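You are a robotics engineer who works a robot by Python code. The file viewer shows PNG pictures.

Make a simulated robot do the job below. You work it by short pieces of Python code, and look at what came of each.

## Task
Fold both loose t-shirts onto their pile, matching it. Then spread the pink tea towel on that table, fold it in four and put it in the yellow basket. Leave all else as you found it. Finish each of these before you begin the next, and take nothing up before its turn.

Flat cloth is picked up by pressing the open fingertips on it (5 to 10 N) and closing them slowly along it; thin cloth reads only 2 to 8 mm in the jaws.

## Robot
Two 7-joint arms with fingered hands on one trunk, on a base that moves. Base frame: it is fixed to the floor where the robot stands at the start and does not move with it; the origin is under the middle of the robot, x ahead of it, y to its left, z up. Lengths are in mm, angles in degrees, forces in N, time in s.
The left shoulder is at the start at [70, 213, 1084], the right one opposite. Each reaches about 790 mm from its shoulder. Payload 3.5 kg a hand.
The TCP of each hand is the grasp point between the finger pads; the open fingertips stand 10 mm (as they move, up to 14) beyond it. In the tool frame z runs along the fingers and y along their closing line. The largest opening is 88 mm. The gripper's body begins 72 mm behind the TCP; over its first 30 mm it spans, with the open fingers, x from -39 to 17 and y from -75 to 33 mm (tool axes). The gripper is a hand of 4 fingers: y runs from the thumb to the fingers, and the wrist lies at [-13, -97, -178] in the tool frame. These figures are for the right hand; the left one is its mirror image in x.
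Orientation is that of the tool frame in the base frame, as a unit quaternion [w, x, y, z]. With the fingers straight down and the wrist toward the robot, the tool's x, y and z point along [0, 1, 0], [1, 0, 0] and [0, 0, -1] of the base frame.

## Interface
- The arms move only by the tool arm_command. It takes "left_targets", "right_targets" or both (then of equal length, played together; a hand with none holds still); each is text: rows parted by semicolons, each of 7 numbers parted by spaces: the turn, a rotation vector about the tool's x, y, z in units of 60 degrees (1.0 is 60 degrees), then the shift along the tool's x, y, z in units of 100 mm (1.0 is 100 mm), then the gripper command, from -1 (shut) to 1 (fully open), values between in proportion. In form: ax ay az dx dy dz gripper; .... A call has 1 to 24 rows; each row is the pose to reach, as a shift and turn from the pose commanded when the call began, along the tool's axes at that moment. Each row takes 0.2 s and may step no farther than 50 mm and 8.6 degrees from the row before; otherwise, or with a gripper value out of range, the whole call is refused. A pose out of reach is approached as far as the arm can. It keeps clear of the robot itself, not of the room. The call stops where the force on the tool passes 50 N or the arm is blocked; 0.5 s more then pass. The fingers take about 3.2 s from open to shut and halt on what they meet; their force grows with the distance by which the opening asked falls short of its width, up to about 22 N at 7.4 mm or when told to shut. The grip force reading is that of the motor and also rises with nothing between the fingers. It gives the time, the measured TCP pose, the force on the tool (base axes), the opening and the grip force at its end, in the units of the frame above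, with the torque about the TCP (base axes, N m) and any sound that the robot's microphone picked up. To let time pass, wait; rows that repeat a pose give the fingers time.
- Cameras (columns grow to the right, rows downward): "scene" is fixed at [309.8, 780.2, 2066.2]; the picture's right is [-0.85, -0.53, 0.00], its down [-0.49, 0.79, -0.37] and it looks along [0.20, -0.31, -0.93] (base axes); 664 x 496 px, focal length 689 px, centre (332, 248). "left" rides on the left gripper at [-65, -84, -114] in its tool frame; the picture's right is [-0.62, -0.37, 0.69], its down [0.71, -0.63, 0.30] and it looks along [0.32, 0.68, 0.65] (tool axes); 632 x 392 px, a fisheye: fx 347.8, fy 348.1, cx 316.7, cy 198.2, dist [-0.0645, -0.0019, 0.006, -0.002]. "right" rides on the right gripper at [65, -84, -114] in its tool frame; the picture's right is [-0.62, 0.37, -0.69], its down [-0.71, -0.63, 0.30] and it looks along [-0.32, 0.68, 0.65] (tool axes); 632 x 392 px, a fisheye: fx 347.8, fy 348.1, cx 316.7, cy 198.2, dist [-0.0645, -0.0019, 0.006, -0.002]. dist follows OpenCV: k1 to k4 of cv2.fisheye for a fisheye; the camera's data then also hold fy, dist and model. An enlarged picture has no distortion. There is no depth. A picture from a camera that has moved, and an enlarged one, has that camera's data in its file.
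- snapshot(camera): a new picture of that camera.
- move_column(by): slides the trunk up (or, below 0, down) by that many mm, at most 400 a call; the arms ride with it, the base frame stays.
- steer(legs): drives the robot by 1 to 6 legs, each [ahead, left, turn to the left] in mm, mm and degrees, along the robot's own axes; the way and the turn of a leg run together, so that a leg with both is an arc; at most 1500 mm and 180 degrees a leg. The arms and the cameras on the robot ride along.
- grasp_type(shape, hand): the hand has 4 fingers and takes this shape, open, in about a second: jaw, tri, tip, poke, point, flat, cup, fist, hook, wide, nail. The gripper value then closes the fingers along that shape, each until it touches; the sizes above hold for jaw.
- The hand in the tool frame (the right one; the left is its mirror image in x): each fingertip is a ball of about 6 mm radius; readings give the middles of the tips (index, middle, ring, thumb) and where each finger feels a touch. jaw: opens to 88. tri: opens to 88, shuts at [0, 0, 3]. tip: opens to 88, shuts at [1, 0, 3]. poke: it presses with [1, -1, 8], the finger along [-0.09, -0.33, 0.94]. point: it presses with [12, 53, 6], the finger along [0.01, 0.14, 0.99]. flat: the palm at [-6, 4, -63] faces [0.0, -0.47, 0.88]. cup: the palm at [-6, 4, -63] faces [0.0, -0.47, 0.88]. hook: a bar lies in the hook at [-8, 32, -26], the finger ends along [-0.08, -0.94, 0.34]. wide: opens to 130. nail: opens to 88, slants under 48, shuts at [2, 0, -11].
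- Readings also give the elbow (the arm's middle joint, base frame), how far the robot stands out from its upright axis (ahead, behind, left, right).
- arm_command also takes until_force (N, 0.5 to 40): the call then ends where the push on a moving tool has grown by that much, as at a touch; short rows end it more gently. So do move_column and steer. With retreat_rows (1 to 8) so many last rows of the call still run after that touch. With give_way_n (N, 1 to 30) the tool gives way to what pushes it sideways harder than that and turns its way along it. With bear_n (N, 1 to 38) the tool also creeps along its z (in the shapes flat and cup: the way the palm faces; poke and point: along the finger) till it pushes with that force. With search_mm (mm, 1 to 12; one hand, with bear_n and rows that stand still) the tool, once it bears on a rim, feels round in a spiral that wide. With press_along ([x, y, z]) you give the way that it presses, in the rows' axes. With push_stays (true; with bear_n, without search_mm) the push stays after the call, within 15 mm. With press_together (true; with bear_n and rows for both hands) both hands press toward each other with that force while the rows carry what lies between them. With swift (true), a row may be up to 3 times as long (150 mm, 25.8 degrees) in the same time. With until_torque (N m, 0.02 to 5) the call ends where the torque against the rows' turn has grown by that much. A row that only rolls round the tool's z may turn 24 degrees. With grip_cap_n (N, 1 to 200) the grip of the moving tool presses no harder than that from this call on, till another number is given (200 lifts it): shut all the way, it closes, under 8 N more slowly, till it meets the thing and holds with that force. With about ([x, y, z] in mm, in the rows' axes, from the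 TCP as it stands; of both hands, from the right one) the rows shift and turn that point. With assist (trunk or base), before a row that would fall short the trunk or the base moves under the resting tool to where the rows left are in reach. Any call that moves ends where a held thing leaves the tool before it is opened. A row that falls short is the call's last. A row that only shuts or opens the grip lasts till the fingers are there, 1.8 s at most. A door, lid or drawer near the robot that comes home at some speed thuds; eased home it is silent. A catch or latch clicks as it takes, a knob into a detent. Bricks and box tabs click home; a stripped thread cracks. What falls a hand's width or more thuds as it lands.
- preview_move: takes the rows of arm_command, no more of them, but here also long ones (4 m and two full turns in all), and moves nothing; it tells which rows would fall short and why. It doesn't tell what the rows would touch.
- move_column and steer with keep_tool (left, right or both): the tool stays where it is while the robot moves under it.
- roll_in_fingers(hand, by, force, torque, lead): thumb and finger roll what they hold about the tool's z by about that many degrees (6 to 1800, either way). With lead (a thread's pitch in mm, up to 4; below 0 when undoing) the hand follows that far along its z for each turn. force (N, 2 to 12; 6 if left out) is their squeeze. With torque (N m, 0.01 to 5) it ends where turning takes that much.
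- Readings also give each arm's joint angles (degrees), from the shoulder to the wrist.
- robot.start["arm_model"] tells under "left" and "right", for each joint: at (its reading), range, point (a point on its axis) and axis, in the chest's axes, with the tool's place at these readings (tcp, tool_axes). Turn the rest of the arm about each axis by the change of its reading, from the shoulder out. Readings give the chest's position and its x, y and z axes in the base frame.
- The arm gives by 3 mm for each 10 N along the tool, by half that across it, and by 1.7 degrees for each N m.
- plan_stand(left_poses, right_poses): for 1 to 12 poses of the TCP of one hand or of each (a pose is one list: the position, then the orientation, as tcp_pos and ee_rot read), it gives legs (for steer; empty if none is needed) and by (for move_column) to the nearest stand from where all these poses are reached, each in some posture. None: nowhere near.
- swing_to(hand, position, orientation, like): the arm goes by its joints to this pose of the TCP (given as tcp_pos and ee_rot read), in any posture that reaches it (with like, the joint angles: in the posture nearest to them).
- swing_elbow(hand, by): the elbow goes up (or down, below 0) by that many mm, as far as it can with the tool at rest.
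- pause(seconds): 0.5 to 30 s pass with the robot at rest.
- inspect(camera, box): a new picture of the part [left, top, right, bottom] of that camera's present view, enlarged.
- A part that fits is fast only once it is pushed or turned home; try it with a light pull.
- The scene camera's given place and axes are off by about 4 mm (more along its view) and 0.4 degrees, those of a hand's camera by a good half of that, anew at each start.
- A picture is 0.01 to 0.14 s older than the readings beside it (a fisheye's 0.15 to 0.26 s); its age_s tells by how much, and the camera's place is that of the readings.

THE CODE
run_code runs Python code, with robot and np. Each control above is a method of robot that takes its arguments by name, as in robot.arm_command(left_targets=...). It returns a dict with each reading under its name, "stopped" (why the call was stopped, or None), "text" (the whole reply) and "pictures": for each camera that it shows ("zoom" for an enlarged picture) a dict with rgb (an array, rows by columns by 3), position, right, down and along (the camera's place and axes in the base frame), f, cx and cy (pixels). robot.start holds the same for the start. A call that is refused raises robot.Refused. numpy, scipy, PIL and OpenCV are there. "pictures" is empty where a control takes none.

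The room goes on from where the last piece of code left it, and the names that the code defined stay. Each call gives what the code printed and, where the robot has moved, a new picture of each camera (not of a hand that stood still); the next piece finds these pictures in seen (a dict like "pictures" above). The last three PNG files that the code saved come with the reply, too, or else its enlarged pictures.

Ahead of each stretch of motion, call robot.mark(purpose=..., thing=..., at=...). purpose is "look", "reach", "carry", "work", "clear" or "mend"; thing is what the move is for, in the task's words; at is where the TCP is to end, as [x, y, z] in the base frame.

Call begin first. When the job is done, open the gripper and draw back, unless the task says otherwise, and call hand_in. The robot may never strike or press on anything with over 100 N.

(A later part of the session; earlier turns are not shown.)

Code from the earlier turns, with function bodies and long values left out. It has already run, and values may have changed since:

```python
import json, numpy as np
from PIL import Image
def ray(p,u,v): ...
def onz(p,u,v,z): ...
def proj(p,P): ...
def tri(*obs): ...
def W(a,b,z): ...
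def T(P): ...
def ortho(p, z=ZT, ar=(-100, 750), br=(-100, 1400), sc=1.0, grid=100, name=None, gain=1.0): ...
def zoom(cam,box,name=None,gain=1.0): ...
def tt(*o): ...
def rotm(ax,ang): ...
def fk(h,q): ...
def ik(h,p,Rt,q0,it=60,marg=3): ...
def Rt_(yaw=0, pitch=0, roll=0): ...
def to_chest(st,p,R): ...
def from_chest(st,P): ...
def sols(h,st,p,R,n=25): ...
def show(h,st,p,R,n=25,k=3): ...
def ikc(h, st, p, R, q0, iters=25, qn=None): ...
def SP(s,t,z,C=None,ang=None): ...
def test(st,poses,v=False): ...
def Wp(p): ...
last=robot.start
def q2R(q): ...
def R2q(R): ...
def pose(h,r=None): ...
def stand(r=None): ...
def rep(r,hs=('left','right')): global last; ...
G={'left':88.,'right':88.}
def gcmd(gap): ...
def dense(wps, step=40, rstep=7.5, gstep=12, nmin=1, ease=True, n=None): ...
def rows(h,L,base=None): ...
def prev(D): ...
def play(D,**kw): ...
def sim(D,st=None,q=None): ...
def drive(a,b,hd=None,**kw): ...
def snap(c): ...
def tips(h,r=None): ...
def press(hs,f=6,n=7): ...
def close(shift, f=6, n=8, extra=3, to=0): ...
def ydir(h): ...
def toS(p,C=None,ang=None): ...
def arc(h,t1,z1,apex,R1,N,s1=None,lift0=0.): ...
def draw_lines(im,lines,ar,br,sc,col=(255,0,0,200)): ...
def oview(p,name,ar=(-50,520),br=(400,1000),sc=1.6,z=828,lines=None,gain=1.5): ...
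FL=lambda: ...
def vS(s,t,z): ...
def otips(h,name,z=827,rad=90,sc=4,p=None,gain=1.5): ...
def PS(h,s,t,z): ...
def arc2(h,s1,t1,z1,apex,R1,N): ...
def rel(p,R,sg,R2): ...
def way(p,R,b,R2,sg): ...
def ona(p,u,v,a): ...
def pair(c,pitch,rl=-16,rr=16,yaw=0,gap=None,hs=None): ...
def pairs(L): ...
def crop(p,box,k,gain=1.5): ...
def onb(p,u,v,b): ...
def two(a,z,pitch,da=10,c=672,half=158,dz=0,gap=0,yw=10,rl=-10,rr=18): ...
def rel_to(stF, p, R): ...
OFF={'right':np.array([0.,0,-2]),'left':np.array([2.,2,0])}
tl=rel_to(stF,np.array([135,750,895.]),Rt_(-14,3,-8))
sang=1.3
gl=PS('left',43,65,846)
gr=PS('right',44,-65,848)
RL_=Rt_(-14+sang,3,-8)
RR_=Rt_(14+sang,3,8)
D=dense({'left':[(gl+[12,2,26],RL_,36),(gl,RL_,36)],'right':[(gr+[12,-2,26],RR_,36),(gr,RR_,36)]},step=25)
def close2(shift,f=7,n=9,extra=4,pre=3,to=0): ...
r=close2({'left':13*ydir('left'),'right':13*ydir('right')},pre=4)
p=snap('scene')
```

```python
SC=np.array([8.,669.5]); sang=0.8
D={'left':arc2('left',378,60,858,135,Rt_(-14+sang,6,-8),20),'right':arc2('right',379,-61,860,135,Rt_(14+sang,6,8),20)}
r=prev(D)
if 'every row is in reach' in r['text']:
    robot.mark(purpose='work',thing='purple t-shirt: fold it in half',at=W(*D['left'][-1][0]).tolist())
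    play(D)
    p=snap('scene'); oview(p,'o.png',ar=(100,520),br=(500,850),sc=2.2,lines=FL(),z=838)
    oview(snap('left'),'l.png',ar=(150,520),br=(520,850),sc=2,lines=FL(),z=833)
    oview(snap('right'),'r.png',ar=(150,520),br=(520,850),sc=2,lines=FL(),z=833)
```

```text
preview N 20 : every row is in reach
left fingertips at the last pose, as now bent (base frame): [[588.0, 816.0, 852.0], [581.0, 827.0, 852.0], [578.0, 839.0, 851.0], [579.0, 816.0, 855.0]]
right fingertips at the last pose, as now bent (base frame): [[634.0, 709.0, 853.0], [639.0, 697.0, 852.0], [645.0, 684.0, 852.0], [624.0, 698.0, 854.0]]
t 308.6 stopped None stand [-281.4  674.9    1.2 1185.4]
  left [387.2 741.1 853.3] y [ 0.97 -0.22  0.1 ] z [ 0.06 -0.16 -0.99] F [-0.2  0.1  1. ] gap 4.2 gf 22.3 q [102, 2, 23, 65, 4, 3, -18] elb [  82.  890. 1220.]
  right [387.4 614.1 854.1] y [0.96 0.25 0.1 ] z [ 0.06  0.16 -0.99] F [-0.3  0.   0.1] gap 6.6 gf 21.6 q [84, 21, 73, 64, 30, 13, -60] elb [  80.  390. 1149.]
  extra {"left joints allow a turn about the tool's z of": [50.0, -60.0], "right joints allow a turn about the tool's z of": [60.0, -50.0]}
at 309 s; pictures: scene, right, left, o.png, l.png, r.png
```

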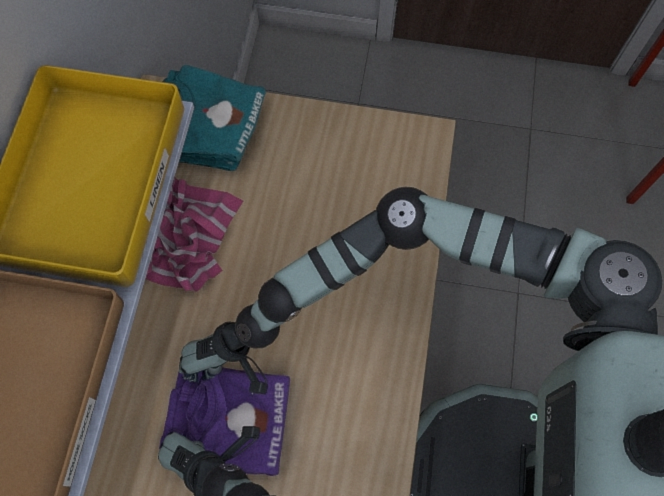

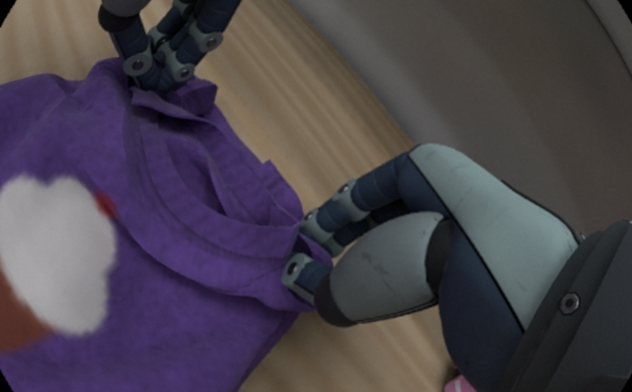

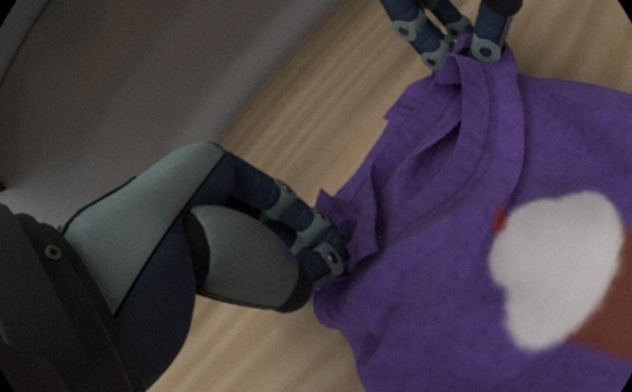

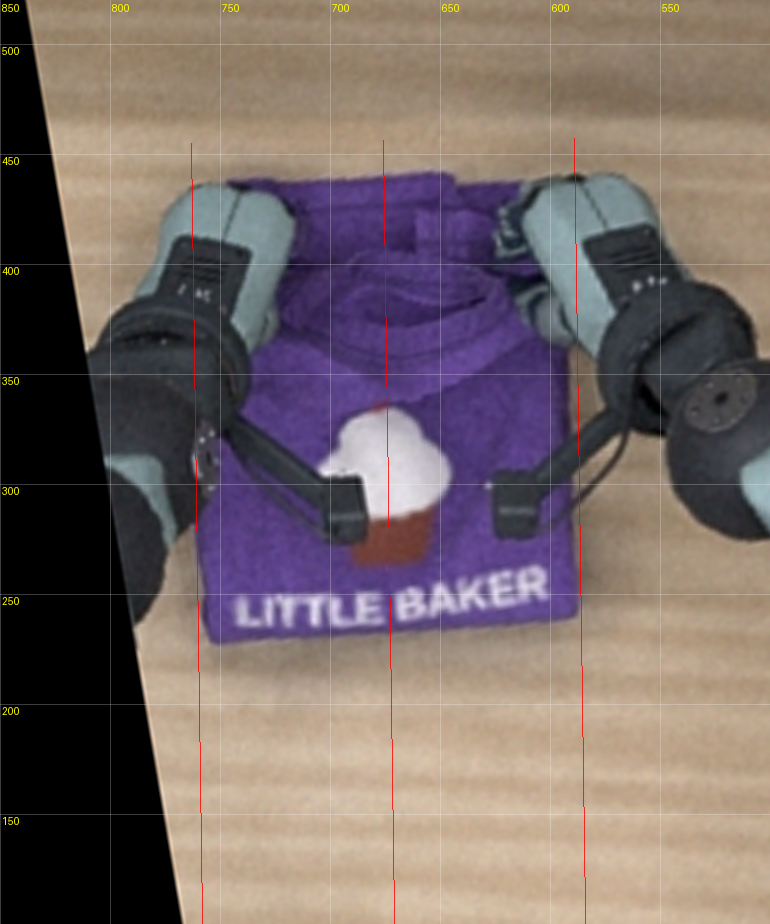

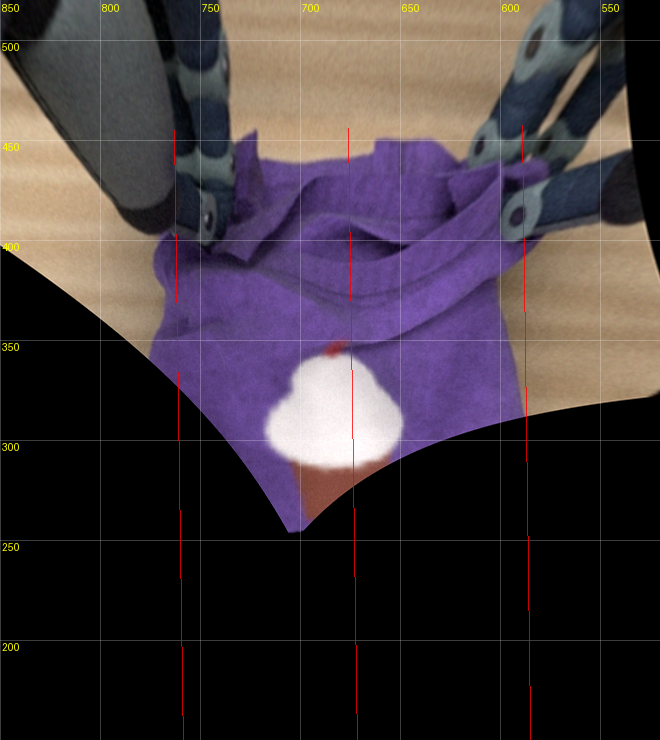

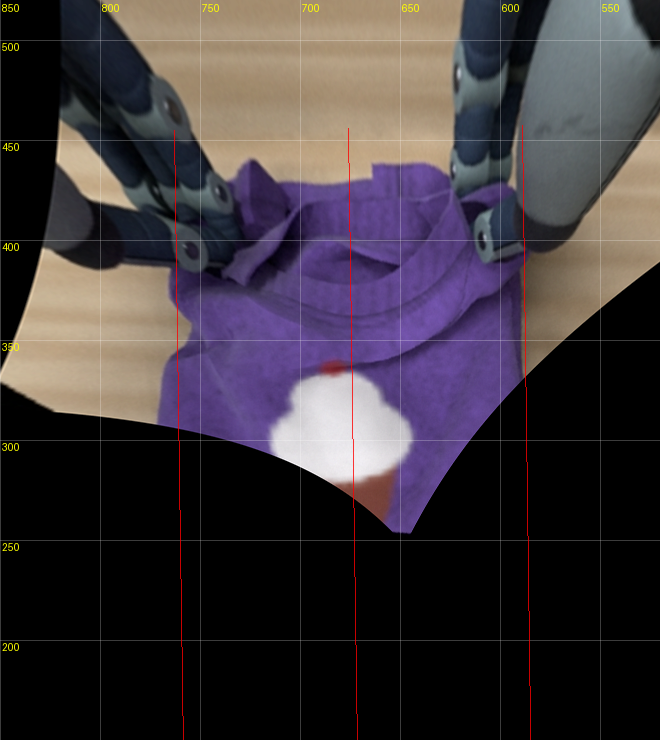

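```python
pL,RL=pose('left'); pR,RR=pose('right')
RL2=Rt_(-14+sang,14,-8); RR2=Rt_(14+sang,14,8); RL3=Rt_(-14+sang,4,-8); RR3=Rt_(14+sang,4,8)
D=dense({'left':[(pL+[10,0,0],RL,0),(pL+[28,1,1],Rt_(-14+sang,10,-8),18),(pL+[56,2,5],RL2,36),(pL+[62,2,32],RL2,42),(pL+[10,0,52],Rt_(-14+sang,8,-8),52),(np.array([335,738,892.]),RL3,60)],
         'right':[(pR+[1,0,0],RR,0),(pR+[18,-1,1],Rt_(14+sang,10,8),18),(pR+[48,-2,5],RR2,36),(pR+[56,-2,32],RR2,42),(pR+[10,0,52],Rt_(14+sang,8,8),52),(np.array([335,612,890.]),RR3,60)]},step=26,gstep=7)
r=prev(D)
if 'every row is in reach' in r['text']:
    robot.mark(purpose='clear',thing='purple t-shirt: let go of the shoulders',at=W(335,738,892).tolist())
    play(D)
    p=snap('scene'); oview(p,'o.png',ar=(100,520),br=(500,850),sc=2.2,lines=FL(),z=838)
    oview(snap('left'),'l.png',ar=(150,520),br=(520,850),sc=2,lines=FL(),z=838)
    oview(snap('right'),'r.png',ar=(150,520),br=(520,850),sc=2,lines=FL(),z=838)
```

```text
preview N 13 : every row is in reach
left fingertips at the last pose, as now bent (base frame): [[541.0, 793.0, 891.0], [534.0, 804.0, 891.0], [530.0, 817.0, 890.0], [531.0, 793.0, 894.0]]
right fingertips at the last pose, as now bent (base frame): [[586.0, 687.0, 888.0], [590.0, 676.0, 886.0], [596.0, 662.0, 887.0], [577.0, 677.0, 890.0]]
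t 312.2 stopped None stand [-281.4  674.9    1.2 1187.2]
  left [334.6 738.2 892.5] y [ 0.97 -0.23  0.07] z [ 0.04 -0.15 -0.99] F [0.6 0.3 0.4] gap 61.5 gf 0.0 q [114, 5, 25, 86, 8, 9, -16] elb [  68.  906. 1282.]
  right [335.4 611.8 889.5] y [0.97 0.25 0.07] z [ 0.04  0.15 -0.99] F [ 0.1 -0.2 -0.2] gap 60.2 gf 0.0 q [90, 28, 74, 84, 37, 20, -51] elb [  70.  352. 1179.]
  extra {"left joints allow a turn about the tool's z of": [80.0, -70.0], "right joints allow a turn about the tool's z of": [70.0, -90.0]}
at 312 s; pictures: scene, right, left, o.png, l.png, r.png
```

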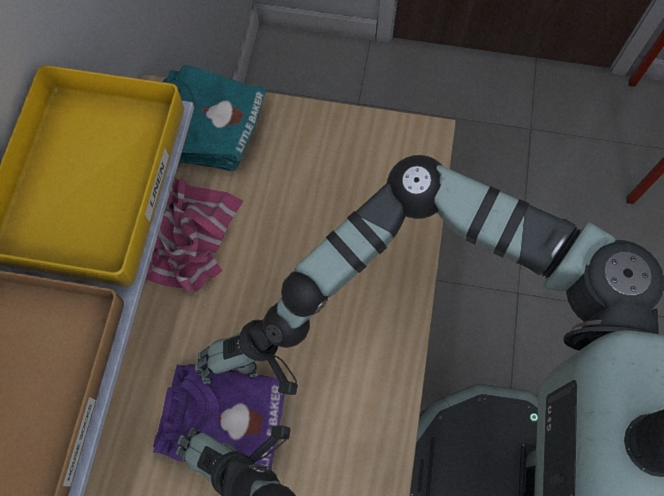

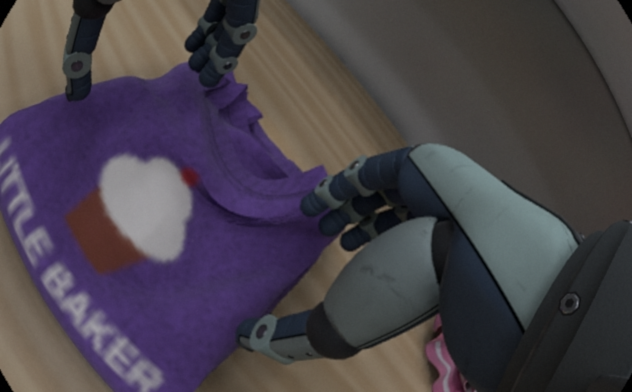

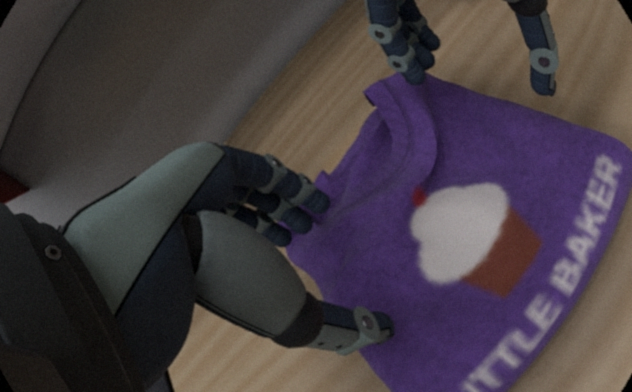

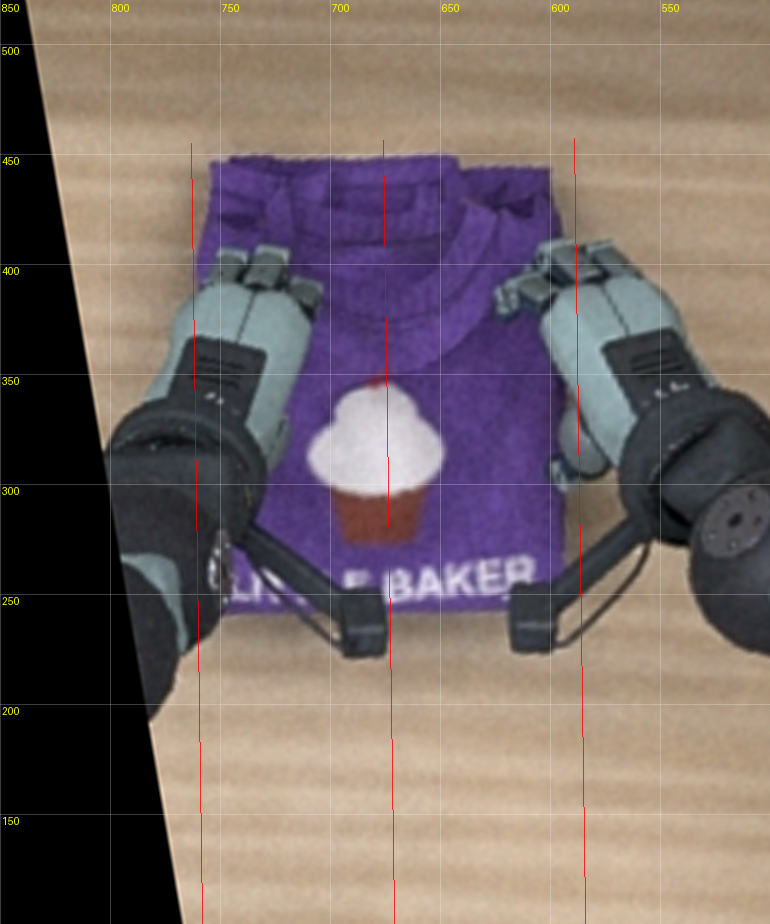

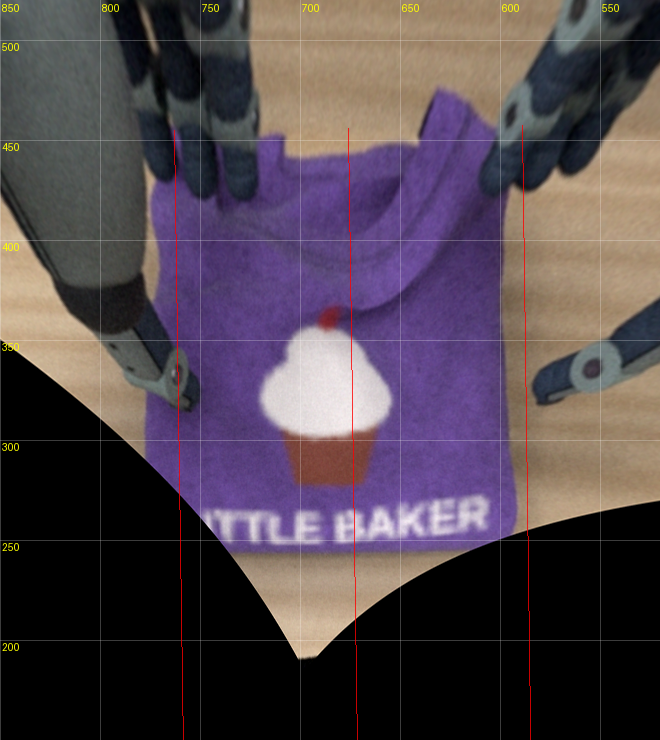

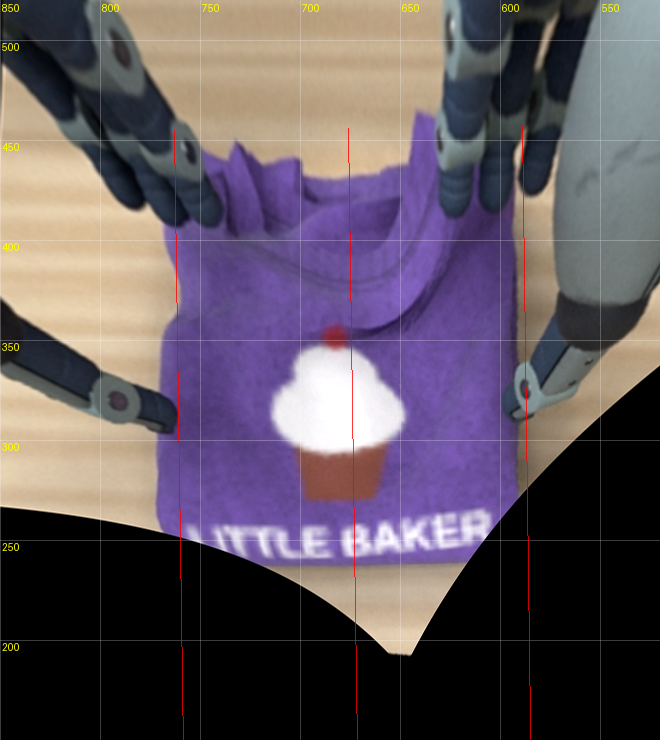

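```python
D=dense({'left':[(np.array([331,742,850.]),Rt_(-14+sang,3,-8),60)],'right':[(np.array([331,621,848.]),Rt_(14+sang,3,8),60)]},step=20)
r=prev(D)
if 'every row is in reach' in r['text']:
    robot.mark(purpose='reach',thing='purple t-shirt: fingertips on the packet',at=W(331,742,840).tolist())
    play(D)
    D={h:[(*pose(h),G[h])]*9 for h in ('left','right')}
    r=play(D,bear_n=4,push_stays=True)
    print(tips('left').round(),tips('right').round())
```

```text
preview N 3 : every row is in reach
left fingertips at the last pose, as now bent (base frame): [[562.0, 796.0, 850.0], [560.0, 811.0, 847.0], [559.0, 824.0, 849.0], [489.0, 790.0, 845.0]]
right fingertips at the last pose, as now bent (base frame): [[597.0, 711.0, 847.0], [606.0, 699.0, 846.0], [615.0, 687.0, 847.0], [542.0, 662.0, 845.0]]
t 313.4 stopped None stand [-281.4  674.9    1.2 1187.2]
  left [330.9 741.2 850.6] y [ 0.97 -0.23  0.06] z [ 0.02 -0.15 -0.99] F [0.3 0.1 1. ] gap 61.5 gf 0.1 q [108, 4, 24, 82, 5, 11, -17] elb [  77.  903. 1251.]
  right [330.4 621.2 847.9] y [0.96 0.26 0.05] z [ 0.01  0.15 -0.99] F [ 0.1 -0.2 -0.1] gap 60.2 gf 0.1 q [86, 26, 71, 81, 32, 20, -53] elb [  72.  364. 1157.]
  extra {"left joints allow a turn about the tool's z of": [80.0, -70.0], "right joints allow a turn about the tool's z of": [70.0, -80.0]}
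t 315.8 stopped None stand [-281.4  674.9    1.2 1187.3]
  left [330.4 740.4 845.2] y [ 0.97 -0.23  0.06] z [ 0.02 -0.15 -0.99] F [0.3 0.2 1.8] gap 51.2 gf 2.8 q [107, 4, 24, 81, 5, 12, -17] elb [  78.  901. 1247.]
  right [330.9 623.1 839.6] y [0.96 0.26 0.05] z [ 0.01  0.15 -0.99] F [-0.2 -0.6  3.1] gap 60.0 gf 0.1 q [85, 25, 71, 79, 31, 20, -53] elb [  73.  368. 1152.]
  extra {'left_mean force': [0.33, 0.23, 1.77], 'left_still pressing with': 4, 'right_mean force': [0.05, -0.28, 1.43], 'right_still pressing with': 4, "left joints allow a turn about the tool's z of": [80.0, -70.0], "right joints allow a turn about the tool's z of": [70.0, -80.0]}
[[359. 728. 845.]
 [364. 742. 843.]
 [366. 755. 844.]
 [301. 747. 840.]] [[364. 638. 839.]
 [368. 624. 837.]
 [372. 610. 838.]
 [295. 614. 835.]]
at 316 s; pictures: scene, right, left
```

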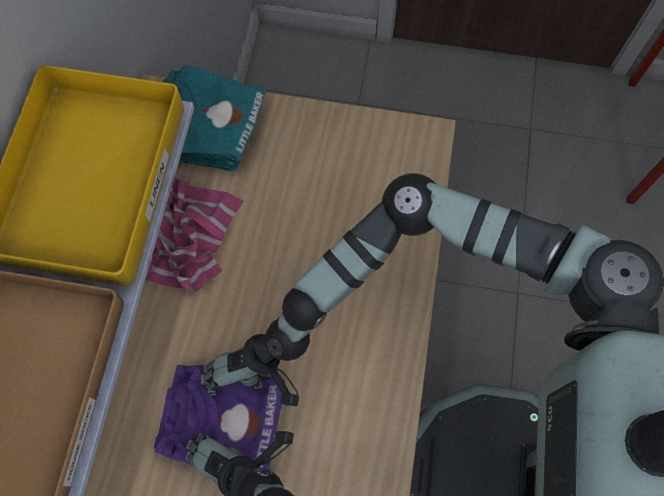

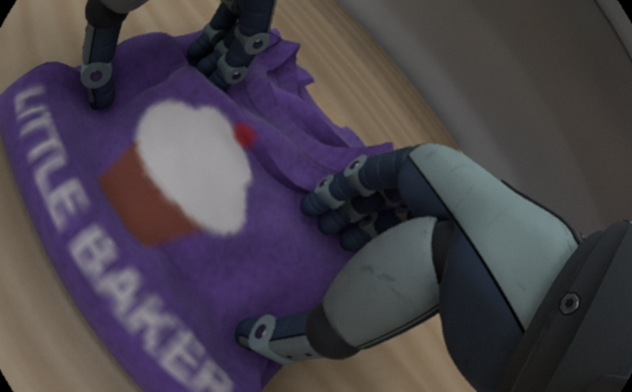

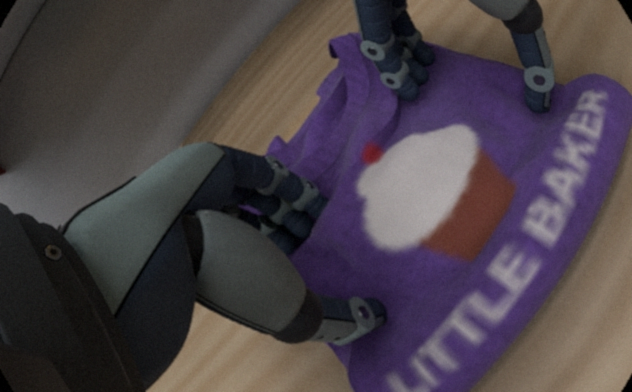

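```python
robot.mark(purpose='carry',thing='purple t-shirt: slide the packet to the table edge',at=W(54,740,842).tolist())
st=stand()
r=drive(st[0]-277,st[1])
p=snap('scene'); oview(p,'o.png',ar=(-120,300),br=(500,850),sc=2.2,z=838)
oview(snap('left'),'l.png',ar=(-120,250),br=(520,850),sc=2,z=838)
oview(snap('right'),'r.png',ar=(-120,250),br=(520,850),sc=2,z=838)
print(tips('left').round(),tips('right').round())
```

```text
t 318.7 stopped None stand [-5.5500e+02  6.7230e+02  9.0000e-01  1.1874e+03]
  left [ 55.7 740.3 844.1] y [ 0.97 -0.23  0.06] z [ 0.02 -0.15 -0.99] F [0.7 0.  2.2] gap 40.6 gf 0.7 q [106, 4, 24, 81, 5, 11, -17] elb [-197.  902. 1245.]
  right [ 55.  623.7 839.1] y [0.97 0.26 0.05] z [ 0.01  0.15 -0.99] F [0.2 0.  3.6] gap 40.0 gf 1.1 q [85, 25, 70, 79, 31, 20, -54] elb [-202.  369. 1152.]
[[ 80. 729. 842.]
 [ 82. 743. 841.]
 [ 81. 759. 842.]
 [ 29. 747. 841.]] [[ 78. 635. 838.]
 [ 81. 622. 836.]
 [ 80. 607. 837.]
 [ 29. 617. 836.]]
at 320 s; pictures: scene, right, left, o.png, l.png, r.png
```

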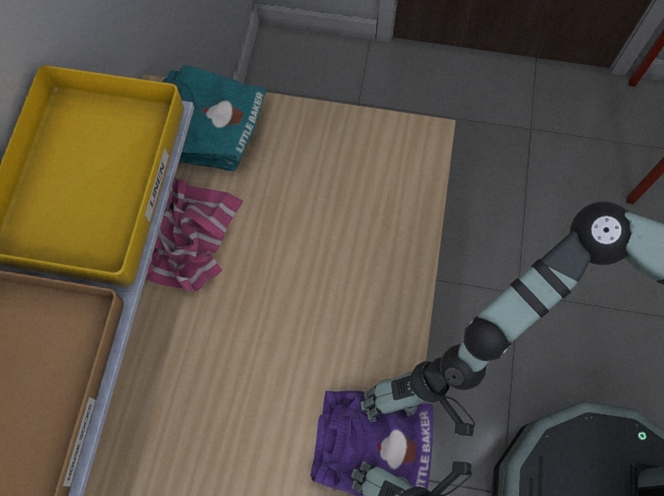

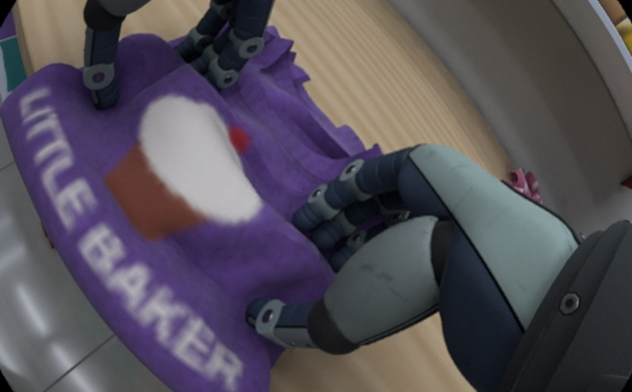

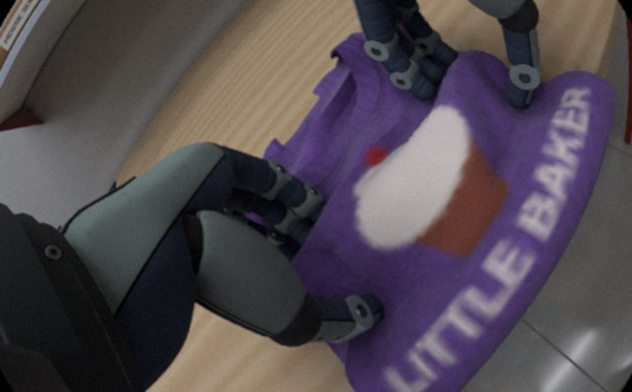

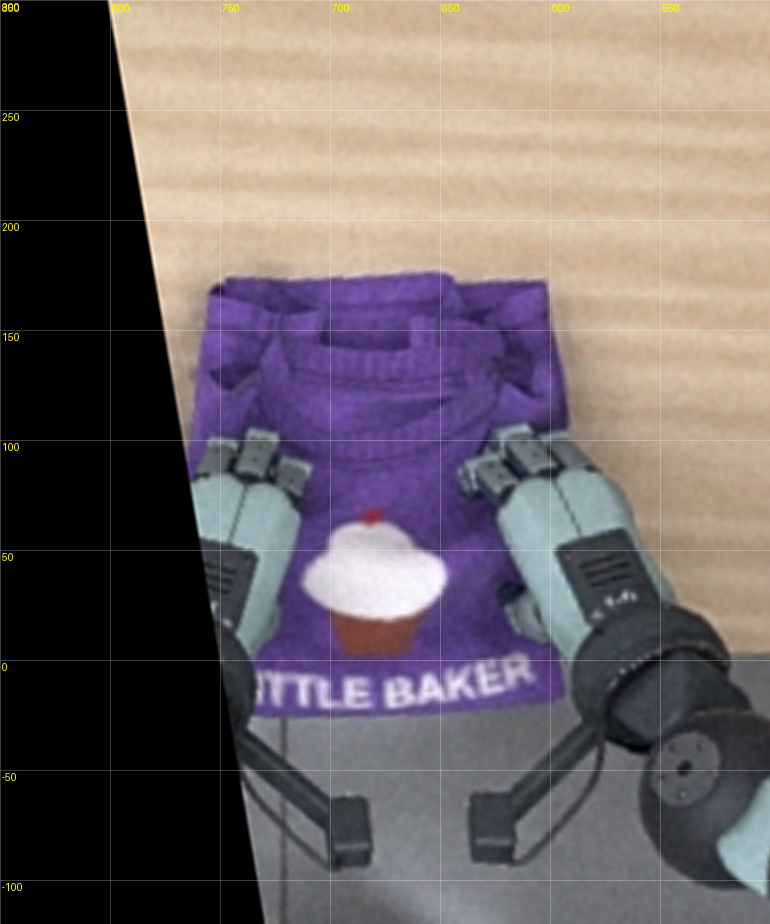

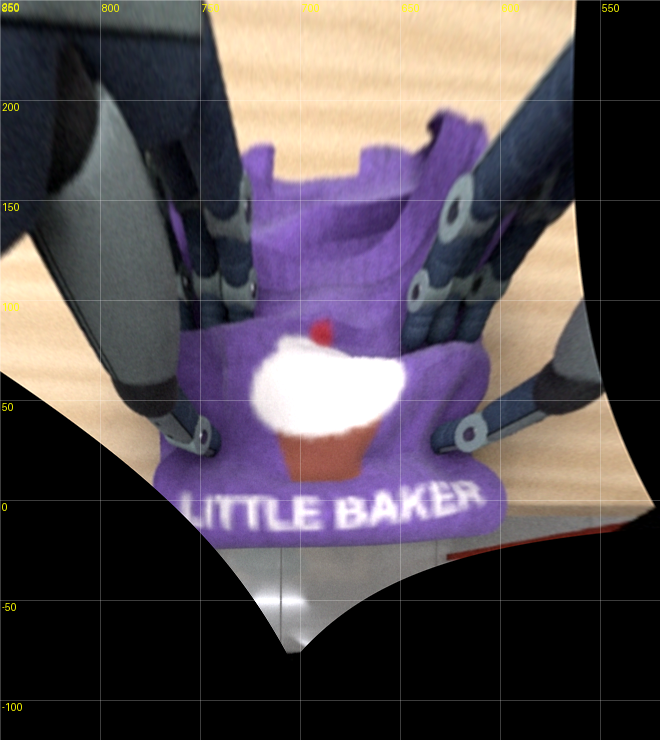

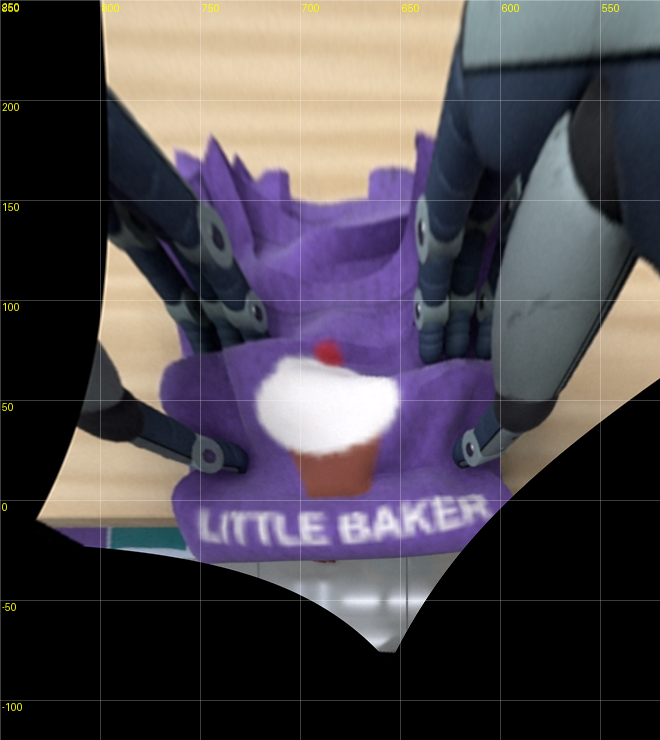

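```python
pL,RL=pose('left'); pR,RR=pose('right')
G['left']=G['right']=40.
D={'left':[(pL+np.array([-3,0,0])*min(1,(i+1)/5),RL,40+26*min(1,(i+1)/5)) for i in range(7)],'right':[(pR+np.array([-6,0,0])*min(1,(i+1)/5),RR,40+26*min(1,(i+1)/5)) for i in range(7)]}
robot.mark(purpose='carry',thing='purple t-shirt: smooth the packet and let its fold overhang',at=W(*D['left'][-1][0]).tolist())
r=play(D,bear_n=3.5)
p=snap('scene'); oview(p,'o.png',ar=(-120,300),br=(500,850),sc=2.2,z=838)
print(tips('left').round(),tips('right').round())
```

```text
t 322.8 stopped None stand [-5.5520e+02  6.7220e+02  9.0000e-01  1.1874e+03]
  left [ 51.5 740.2 843.3] y [ 0.97 -0.23  0.06] z [ 0.02 -0.15 -0.99] F [-0.3  0.4  2.7] gap 68.7 gf 14.5 q [107, 4, 23, 82, 5, 12, -17] elb [-197.  903. 1246.]
  right [ 49.  623.1 839.4] y [0.97 0.25 0.05] z [ 0.01  0.15 -0.99] F [-0.8 -0.5  3.9] gap 69.5 gf 13.2 q [85, 25, 70, 81, 31, 21, -53] elb [-204.  366. 1153.]
  extra {'left_mean force': [0.57, 0.47, 2.82], 'right_mean force': [0.48, 0.13, 2.83], "left joints allow a turn about the tool's z of": [80.0, -70.0], "right joints allow a turn about the tool's z of": [70.0, -80.0]}
[[ 89. 726. 842.]
 [ 91. 740. 842.]
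 [ 96. 753. 842.]
 [ 12. 749. 838.]] [[ 82. 637. 837.]
 [ 92. 626. 837.]
 [ 90. 610. 839.]
 [ 12. 614. 835.]]
at 323 s; pictures: scene, right, o.png
```

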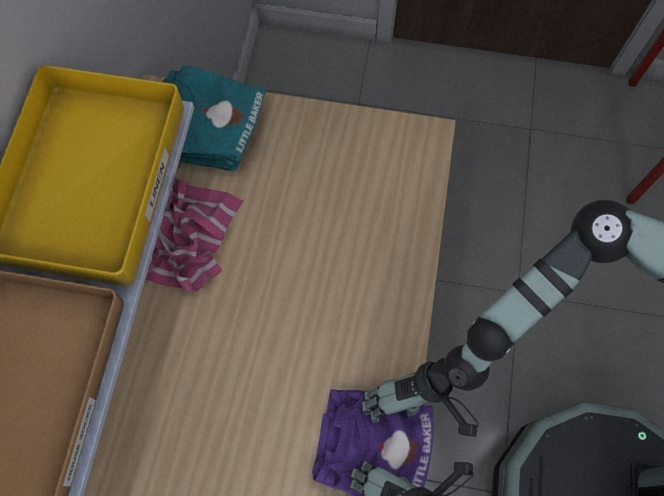

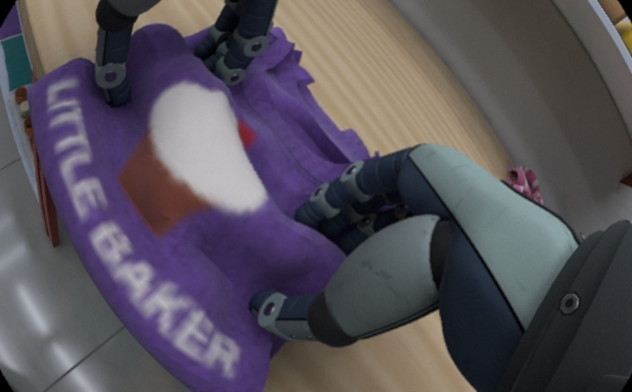

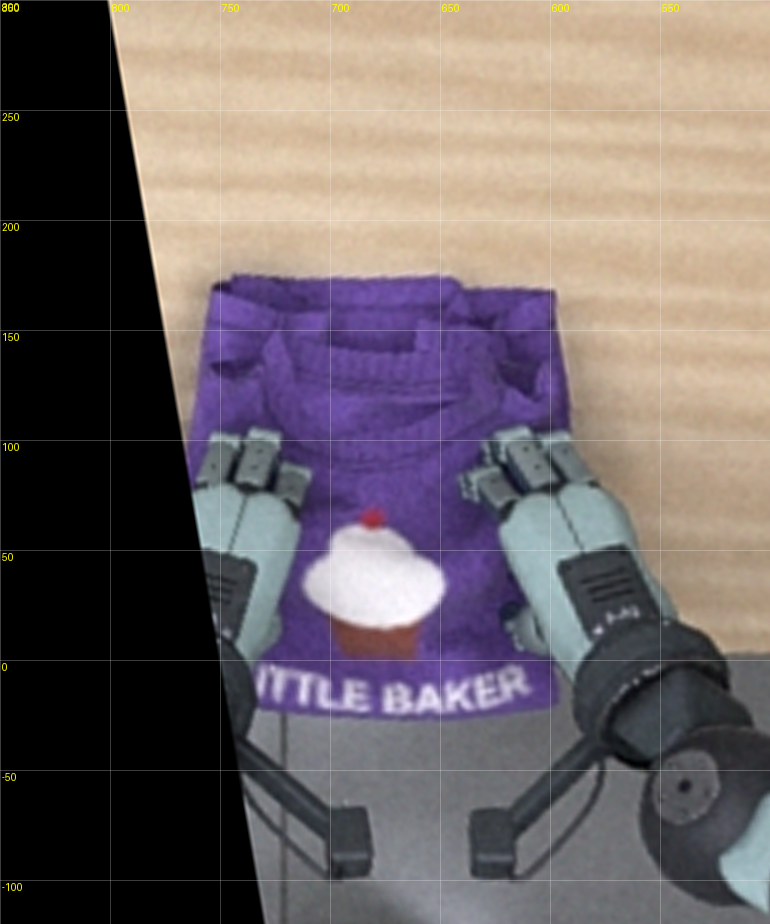

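```python
pl=snap('left'); pr=snap('right')
Image.fromarray(np.clip(np.hstack([pl['rgb'],pr['rgb']])*1.4,0,255).astype(np.uint8)).save('h.png')
otips('left','l.png',z=838,p=pl); otips('right','r.png',z=838,p=pr)
print(last['text'])
```

```text
time: 322.8
left_tcp_pos: [267.9, 687.8, 843.3]
left_ee_rot: [0.071, 0.648, 0.758, -0.024]
left_wrist_force: [-0.4, 0.3, 2.7]
left_mean force: [0.57, 0.47, 2.82]
left_ft_torque: [-0.02, 0.06, -0.01]
left_finger_gap: 68.7
left_grasp_force: 14.5
left_shape: jaw
left_fingertips: [[-4.7, 39.2, 4.5], [9.3, 37.9, 2.6], [23.2, 40.4, -0.1], [-0.1, -40.8, 2.8]]
left_joint angles: [106.6, 3.9, 23.4, 82.0, 5.2, 11.9, -17.1]
left_elbow: [-24.2, 743.0, 1245.9]
right_tcp_pos: [310.3, 578.6, 839.4]
right_ee_rot: [-0.053, 0.442, 0.894, 0.055]
right_wrist_force: [-0.5, -0.8, 3.9]
right_mean force: [0.48, 0.13, 2.83]
right_ft_torque: [-0.02, 0.08, 0.01]
right_finger_gap: 69.5
right_grasp_force: 13.2
right_shape: jaw
right_fingertips: [[4.8, 35.8, 4.6], [-9.0, 41.9, 3.8], [-23.0, 36.0, -0.9], [0.2, -38.4, 2.6]]
right_joint angles: [84.9, 25.4, 70.4, 81.0, 31.2, 21.3, -52.8]
right_elbow: [175.0, 244.1, 1153.0]
left joints allow a turn about the tool's z of: [80.0, -70.0]
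right joints allow a turn about the tool's z of: [70.0, -80.0]
trunk travel left (down, up): [-750.0, 90.0]
robot x, y, heading: [-266.8, 393.3, 23.4]
stands out: [670.0, 260.0, 280.0, 390.0]
chest position: [-263.9, 398.1, 1187.4]
chest axes: [[0.9186, 0.3951, -0.0032], [-0.3951, 0.9186, 0.0003], [0.003, 0.001, 1.0]]
at 327 s; pictures: h.png, l.png, r.png
```

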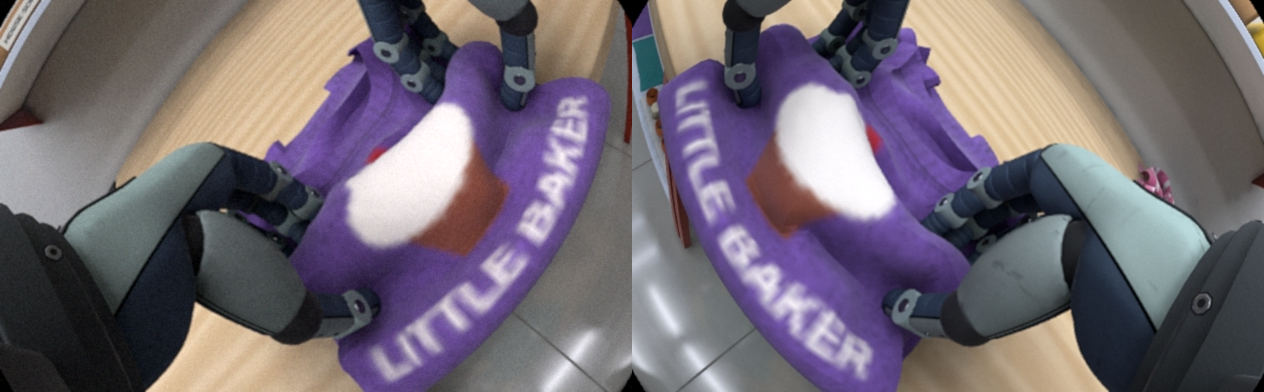

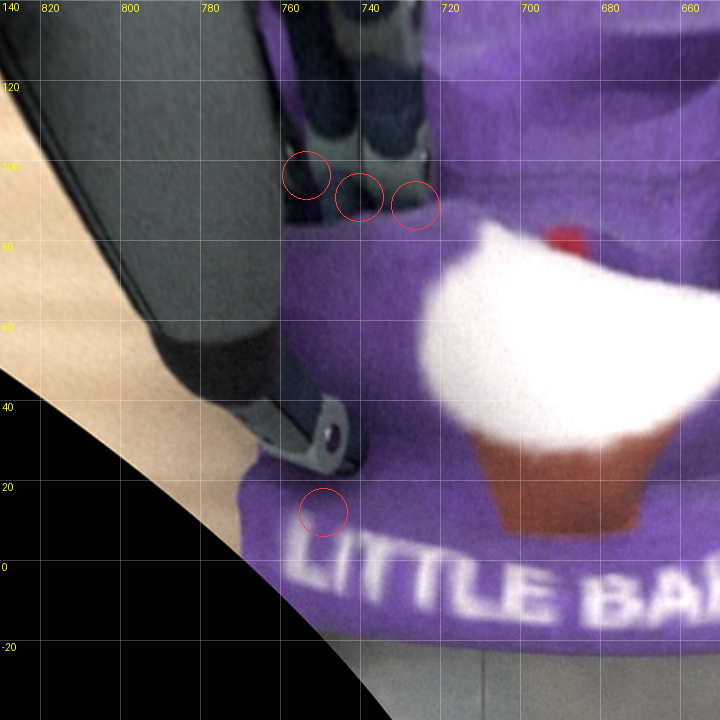

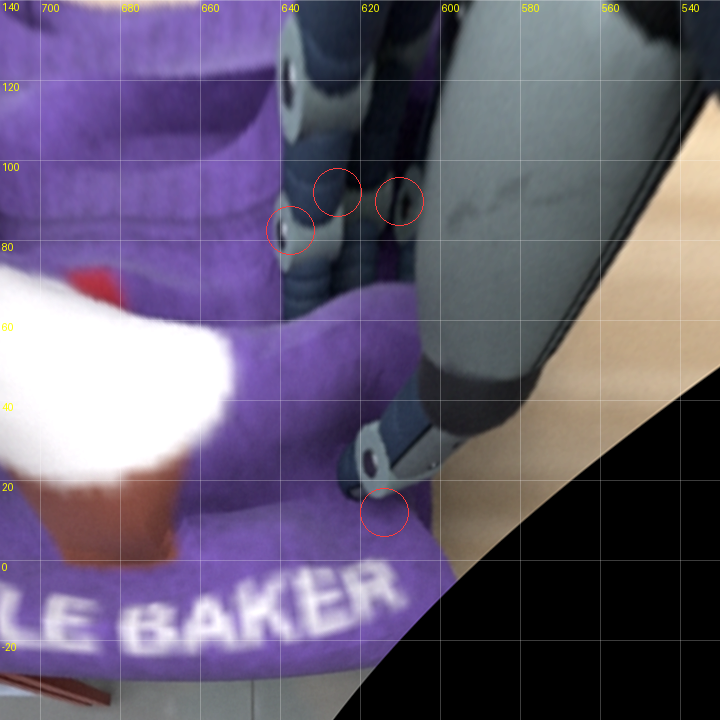

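```python
r=rep(robot.pause(seconds=0.5))
print(r['left_fingertips'],r['right_fingertips'])
print([k for k in r if 'touch' in k or 'feel' in k])
print(r['text'][:600])
```

```text
t 330.5 stopped None stand [-5.5520e+02  6.7220e+02  9.0000e-01  1.1874e+03]
  left [ 52.5 740.  843.1] y [ 0.97 -0.23  0.06] z [ 0.02 -0.15 -0.99] F [ 1.3 -0.1  2.6] gap 35.9 gf 0.4 q [107, 4, 23, 82, 5, 12, -17] elb [-198.  902. 1246.]
  right [ 49.8 623.5 839.1] y [0.97 0.26 0.05] z [ 0.01  0.15 -0.99] F [ 0.6 -0.1  3.3] gap 28.6 gf 0.2 q [85, 25, 70, 81, 31, 22, -53] elb [-204.  366. 1153.]
  extra {'left_mean force': [0.94, 0.38, 2.33], 'right_mean force': [0.59, 0.07, 3.32]}
[[-5.0, 21.8, 2.6], [9.0, 22.7, 3.2], [23.8, 17.7, 1.1], [-1.5, -25.0, 2.7]] [[5.1, 19.2, 4.0], [-9.3, 21.9, 2.8], [-22.9, 14.9, 0.2], [0.3, -21.2, 2.0]]
[]
time: 330.5
left_tcp_pos: [268.9, 688.0, 843.1]
left_ee_rot: [0.071, 0.649, 0.757, -0.024]
left_wrist_force: [1.2, 0.4, 2.6]
left_mean force: [0.94, 0.38, 2.33]
left_ft_torque: [-0.01, 0.07, -0.04]
left_finger_gap: 35.9
left_grasp_force: 0.4
left_shape: jaw
left_fingertips: [[-5.0, 21.8, 2.6], [9.0, 22.7, 3.2], [23.8, 17.7, 1.1], [-1.5, -25.0, 2.7]]
left_joint angles: [106.6, 3.8, 23.4, 81.9, 5.2, 11.9, -17.2]
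left_elbow: [-24.0, 742.0, 1246.3]
right_tcp_pos: [310.9, 579.2, 839.1]
right_ee_rot: [-0.053, 0.441, 0.894, 0.056]
right_wrist_force: [0.6, 0.1, 3.3]
right_mean force: [0.59, 0.07, 3.32
at 331 s; pictures: scene, right, left
```

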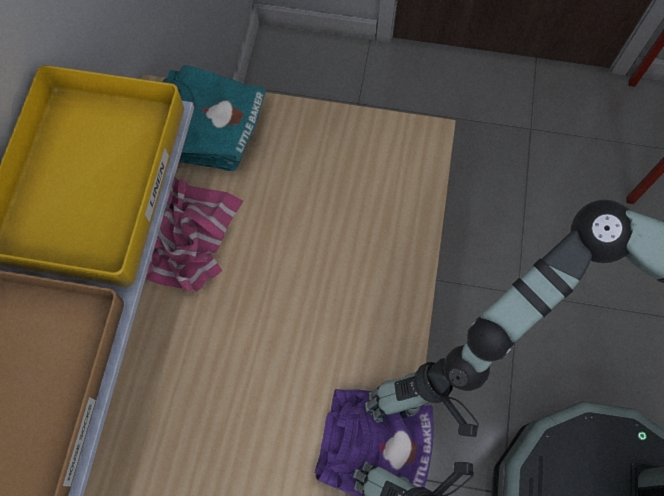

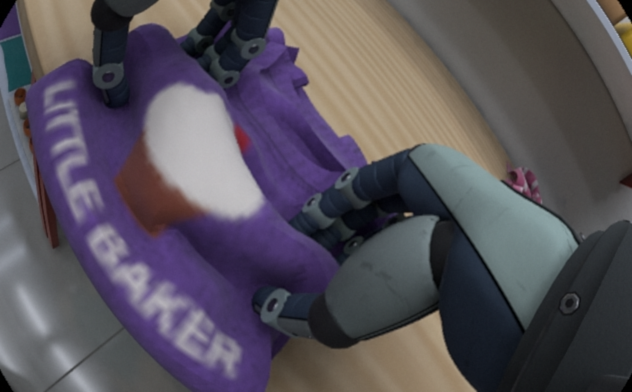

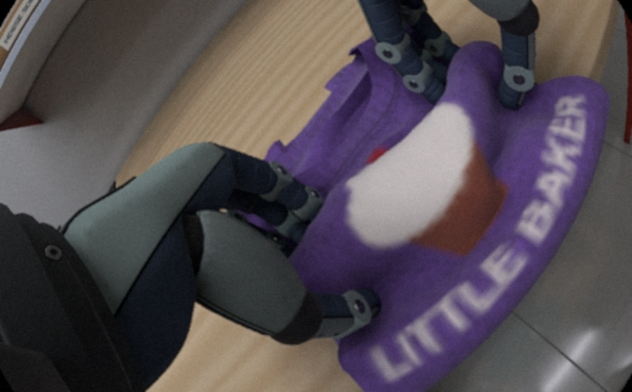

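```python
pL,RL=pose('left'); pR,RR=pose('right')
D1={'left':[(pL+np.array([-9,0,0])*(i+1)/4,RL,44+16*(i+1)/4) for i in range(4)],'right':[(pR+np.array([-9,0,0])*(i+1)/4,RR,40+20*(i+1)/4) for i in range(4)]}
robot.mark(purpose='carry',thing='purple t-shirt: let its fold overhang',at=W(*D1['left'][-1][0]).tolist())
r=play(D1,bear_n=3)
pL,RL=pose('left'); pR,RR=pose('right')
cb=680
D=dense({'left':[(pL+[0,0,16],RL,72),(np.array([22,743,880.]),Rt_(-10,20,-11),76),(np.array([-25,743,872.]),Rt_(-3,48,-15),74),(np.array([-42,743,846.]),Rt_(0,62,-16),72)],
         'right':[(pR+[0,0,18],RR,72),(np.array([20,620,878.]),Rt_(10,20,11),76),(np.array([-27,620,870.]),Rt_(3,48,15),74),(np.array([-44,620,844.]),Rt_(0,62,16),72)]},step=26,gstep=10,ease=False)
robot.mark(purpose='reach',thing='purple t-shirt: the overhanging fold',at=W(-42,743,846).tolist())
r=play(D)
p=snap('scene'); oview(p,'o.png',ar=(-120,300),br=(500,850),sc=2.2,z=838)
oview(snap('left'),'l.png',ar=(-120,250),br=(520,850),sc=2,z=838)
oview(snap('right'),'r.png',ar=(-120,250),br=(520,850),sc=2,z=838)
print(tips('left').round(),tips('right').round())
```

```text
t 332.6 stopped None stand [-5.5520e+02  6.7220e+02  9.0000e-01  1.1874e+03]
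  left [ 43.3 739.9 842.9] y [ 0.97 -0.23  0.06] z [ 0.02 -0.15 -0.99] F [0.8 0.1 2.6] gap 64.8 gf 2.8 q [107, 4, 23, 84, 5, 14, -17] elb [-198.  904. 1250.]
  right [ 39.8 623.5 838.8] y [0.97 0.26 0.05] z [ 0.01  0.15 -0.99] F [ 0.6 -0.   2.4] gap 62.1 gf 0.0 q [85, 26, 70, 84, 31, 23, -52] elb [-206.  361. 1153.]
  extra {"left joints allow a turn about the tool's z of": [80.0, -80.0], "right joints allow a turn about the tool's z of": [70.0, -90.0]}
t 335.4 stopped None stand [-5.552e+02  6.722e+02  9.000e-01  1.188e+03]
  left [-41.8 743.2 844.8] y [ 0.47 -0.    0.88] z [ 0.85 -0.27 -0.45] F [1.1 0.8 0.2] gap 72.2 gf 0.0 q [83, -22, -12, 94, -30, 112, -14] elb [-217.  788. 1125.]
  right [-43.3 619.2 843.7] y [0.47 0.   0.88] z [ 0.85  0.28 -0.45] F [ 0.3 -1.9  0.2] gap 73.4 gf 9.6 q [36, 25, 72, 84, -84, 17, -132] elb [-322.  365.  959.]
  extra {"left joints allow a turn about the tool's z of": [60.0, -180.0], "right joints allow a turn about the tool's z of": [90.0, -180.0]}
[[-20. 737. 879.]
 [-19. 751. 878.]
 [-16. 765. 879.]
 [-57. 743. 809.]] [[-23. 625. 877.]
 [-19. 612. 876.]
 [-18. 597. 878.]
 [-57. 620. 810.]]
at 335 s; pictures: scene, right, left, o.png, l.png, r.png
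```

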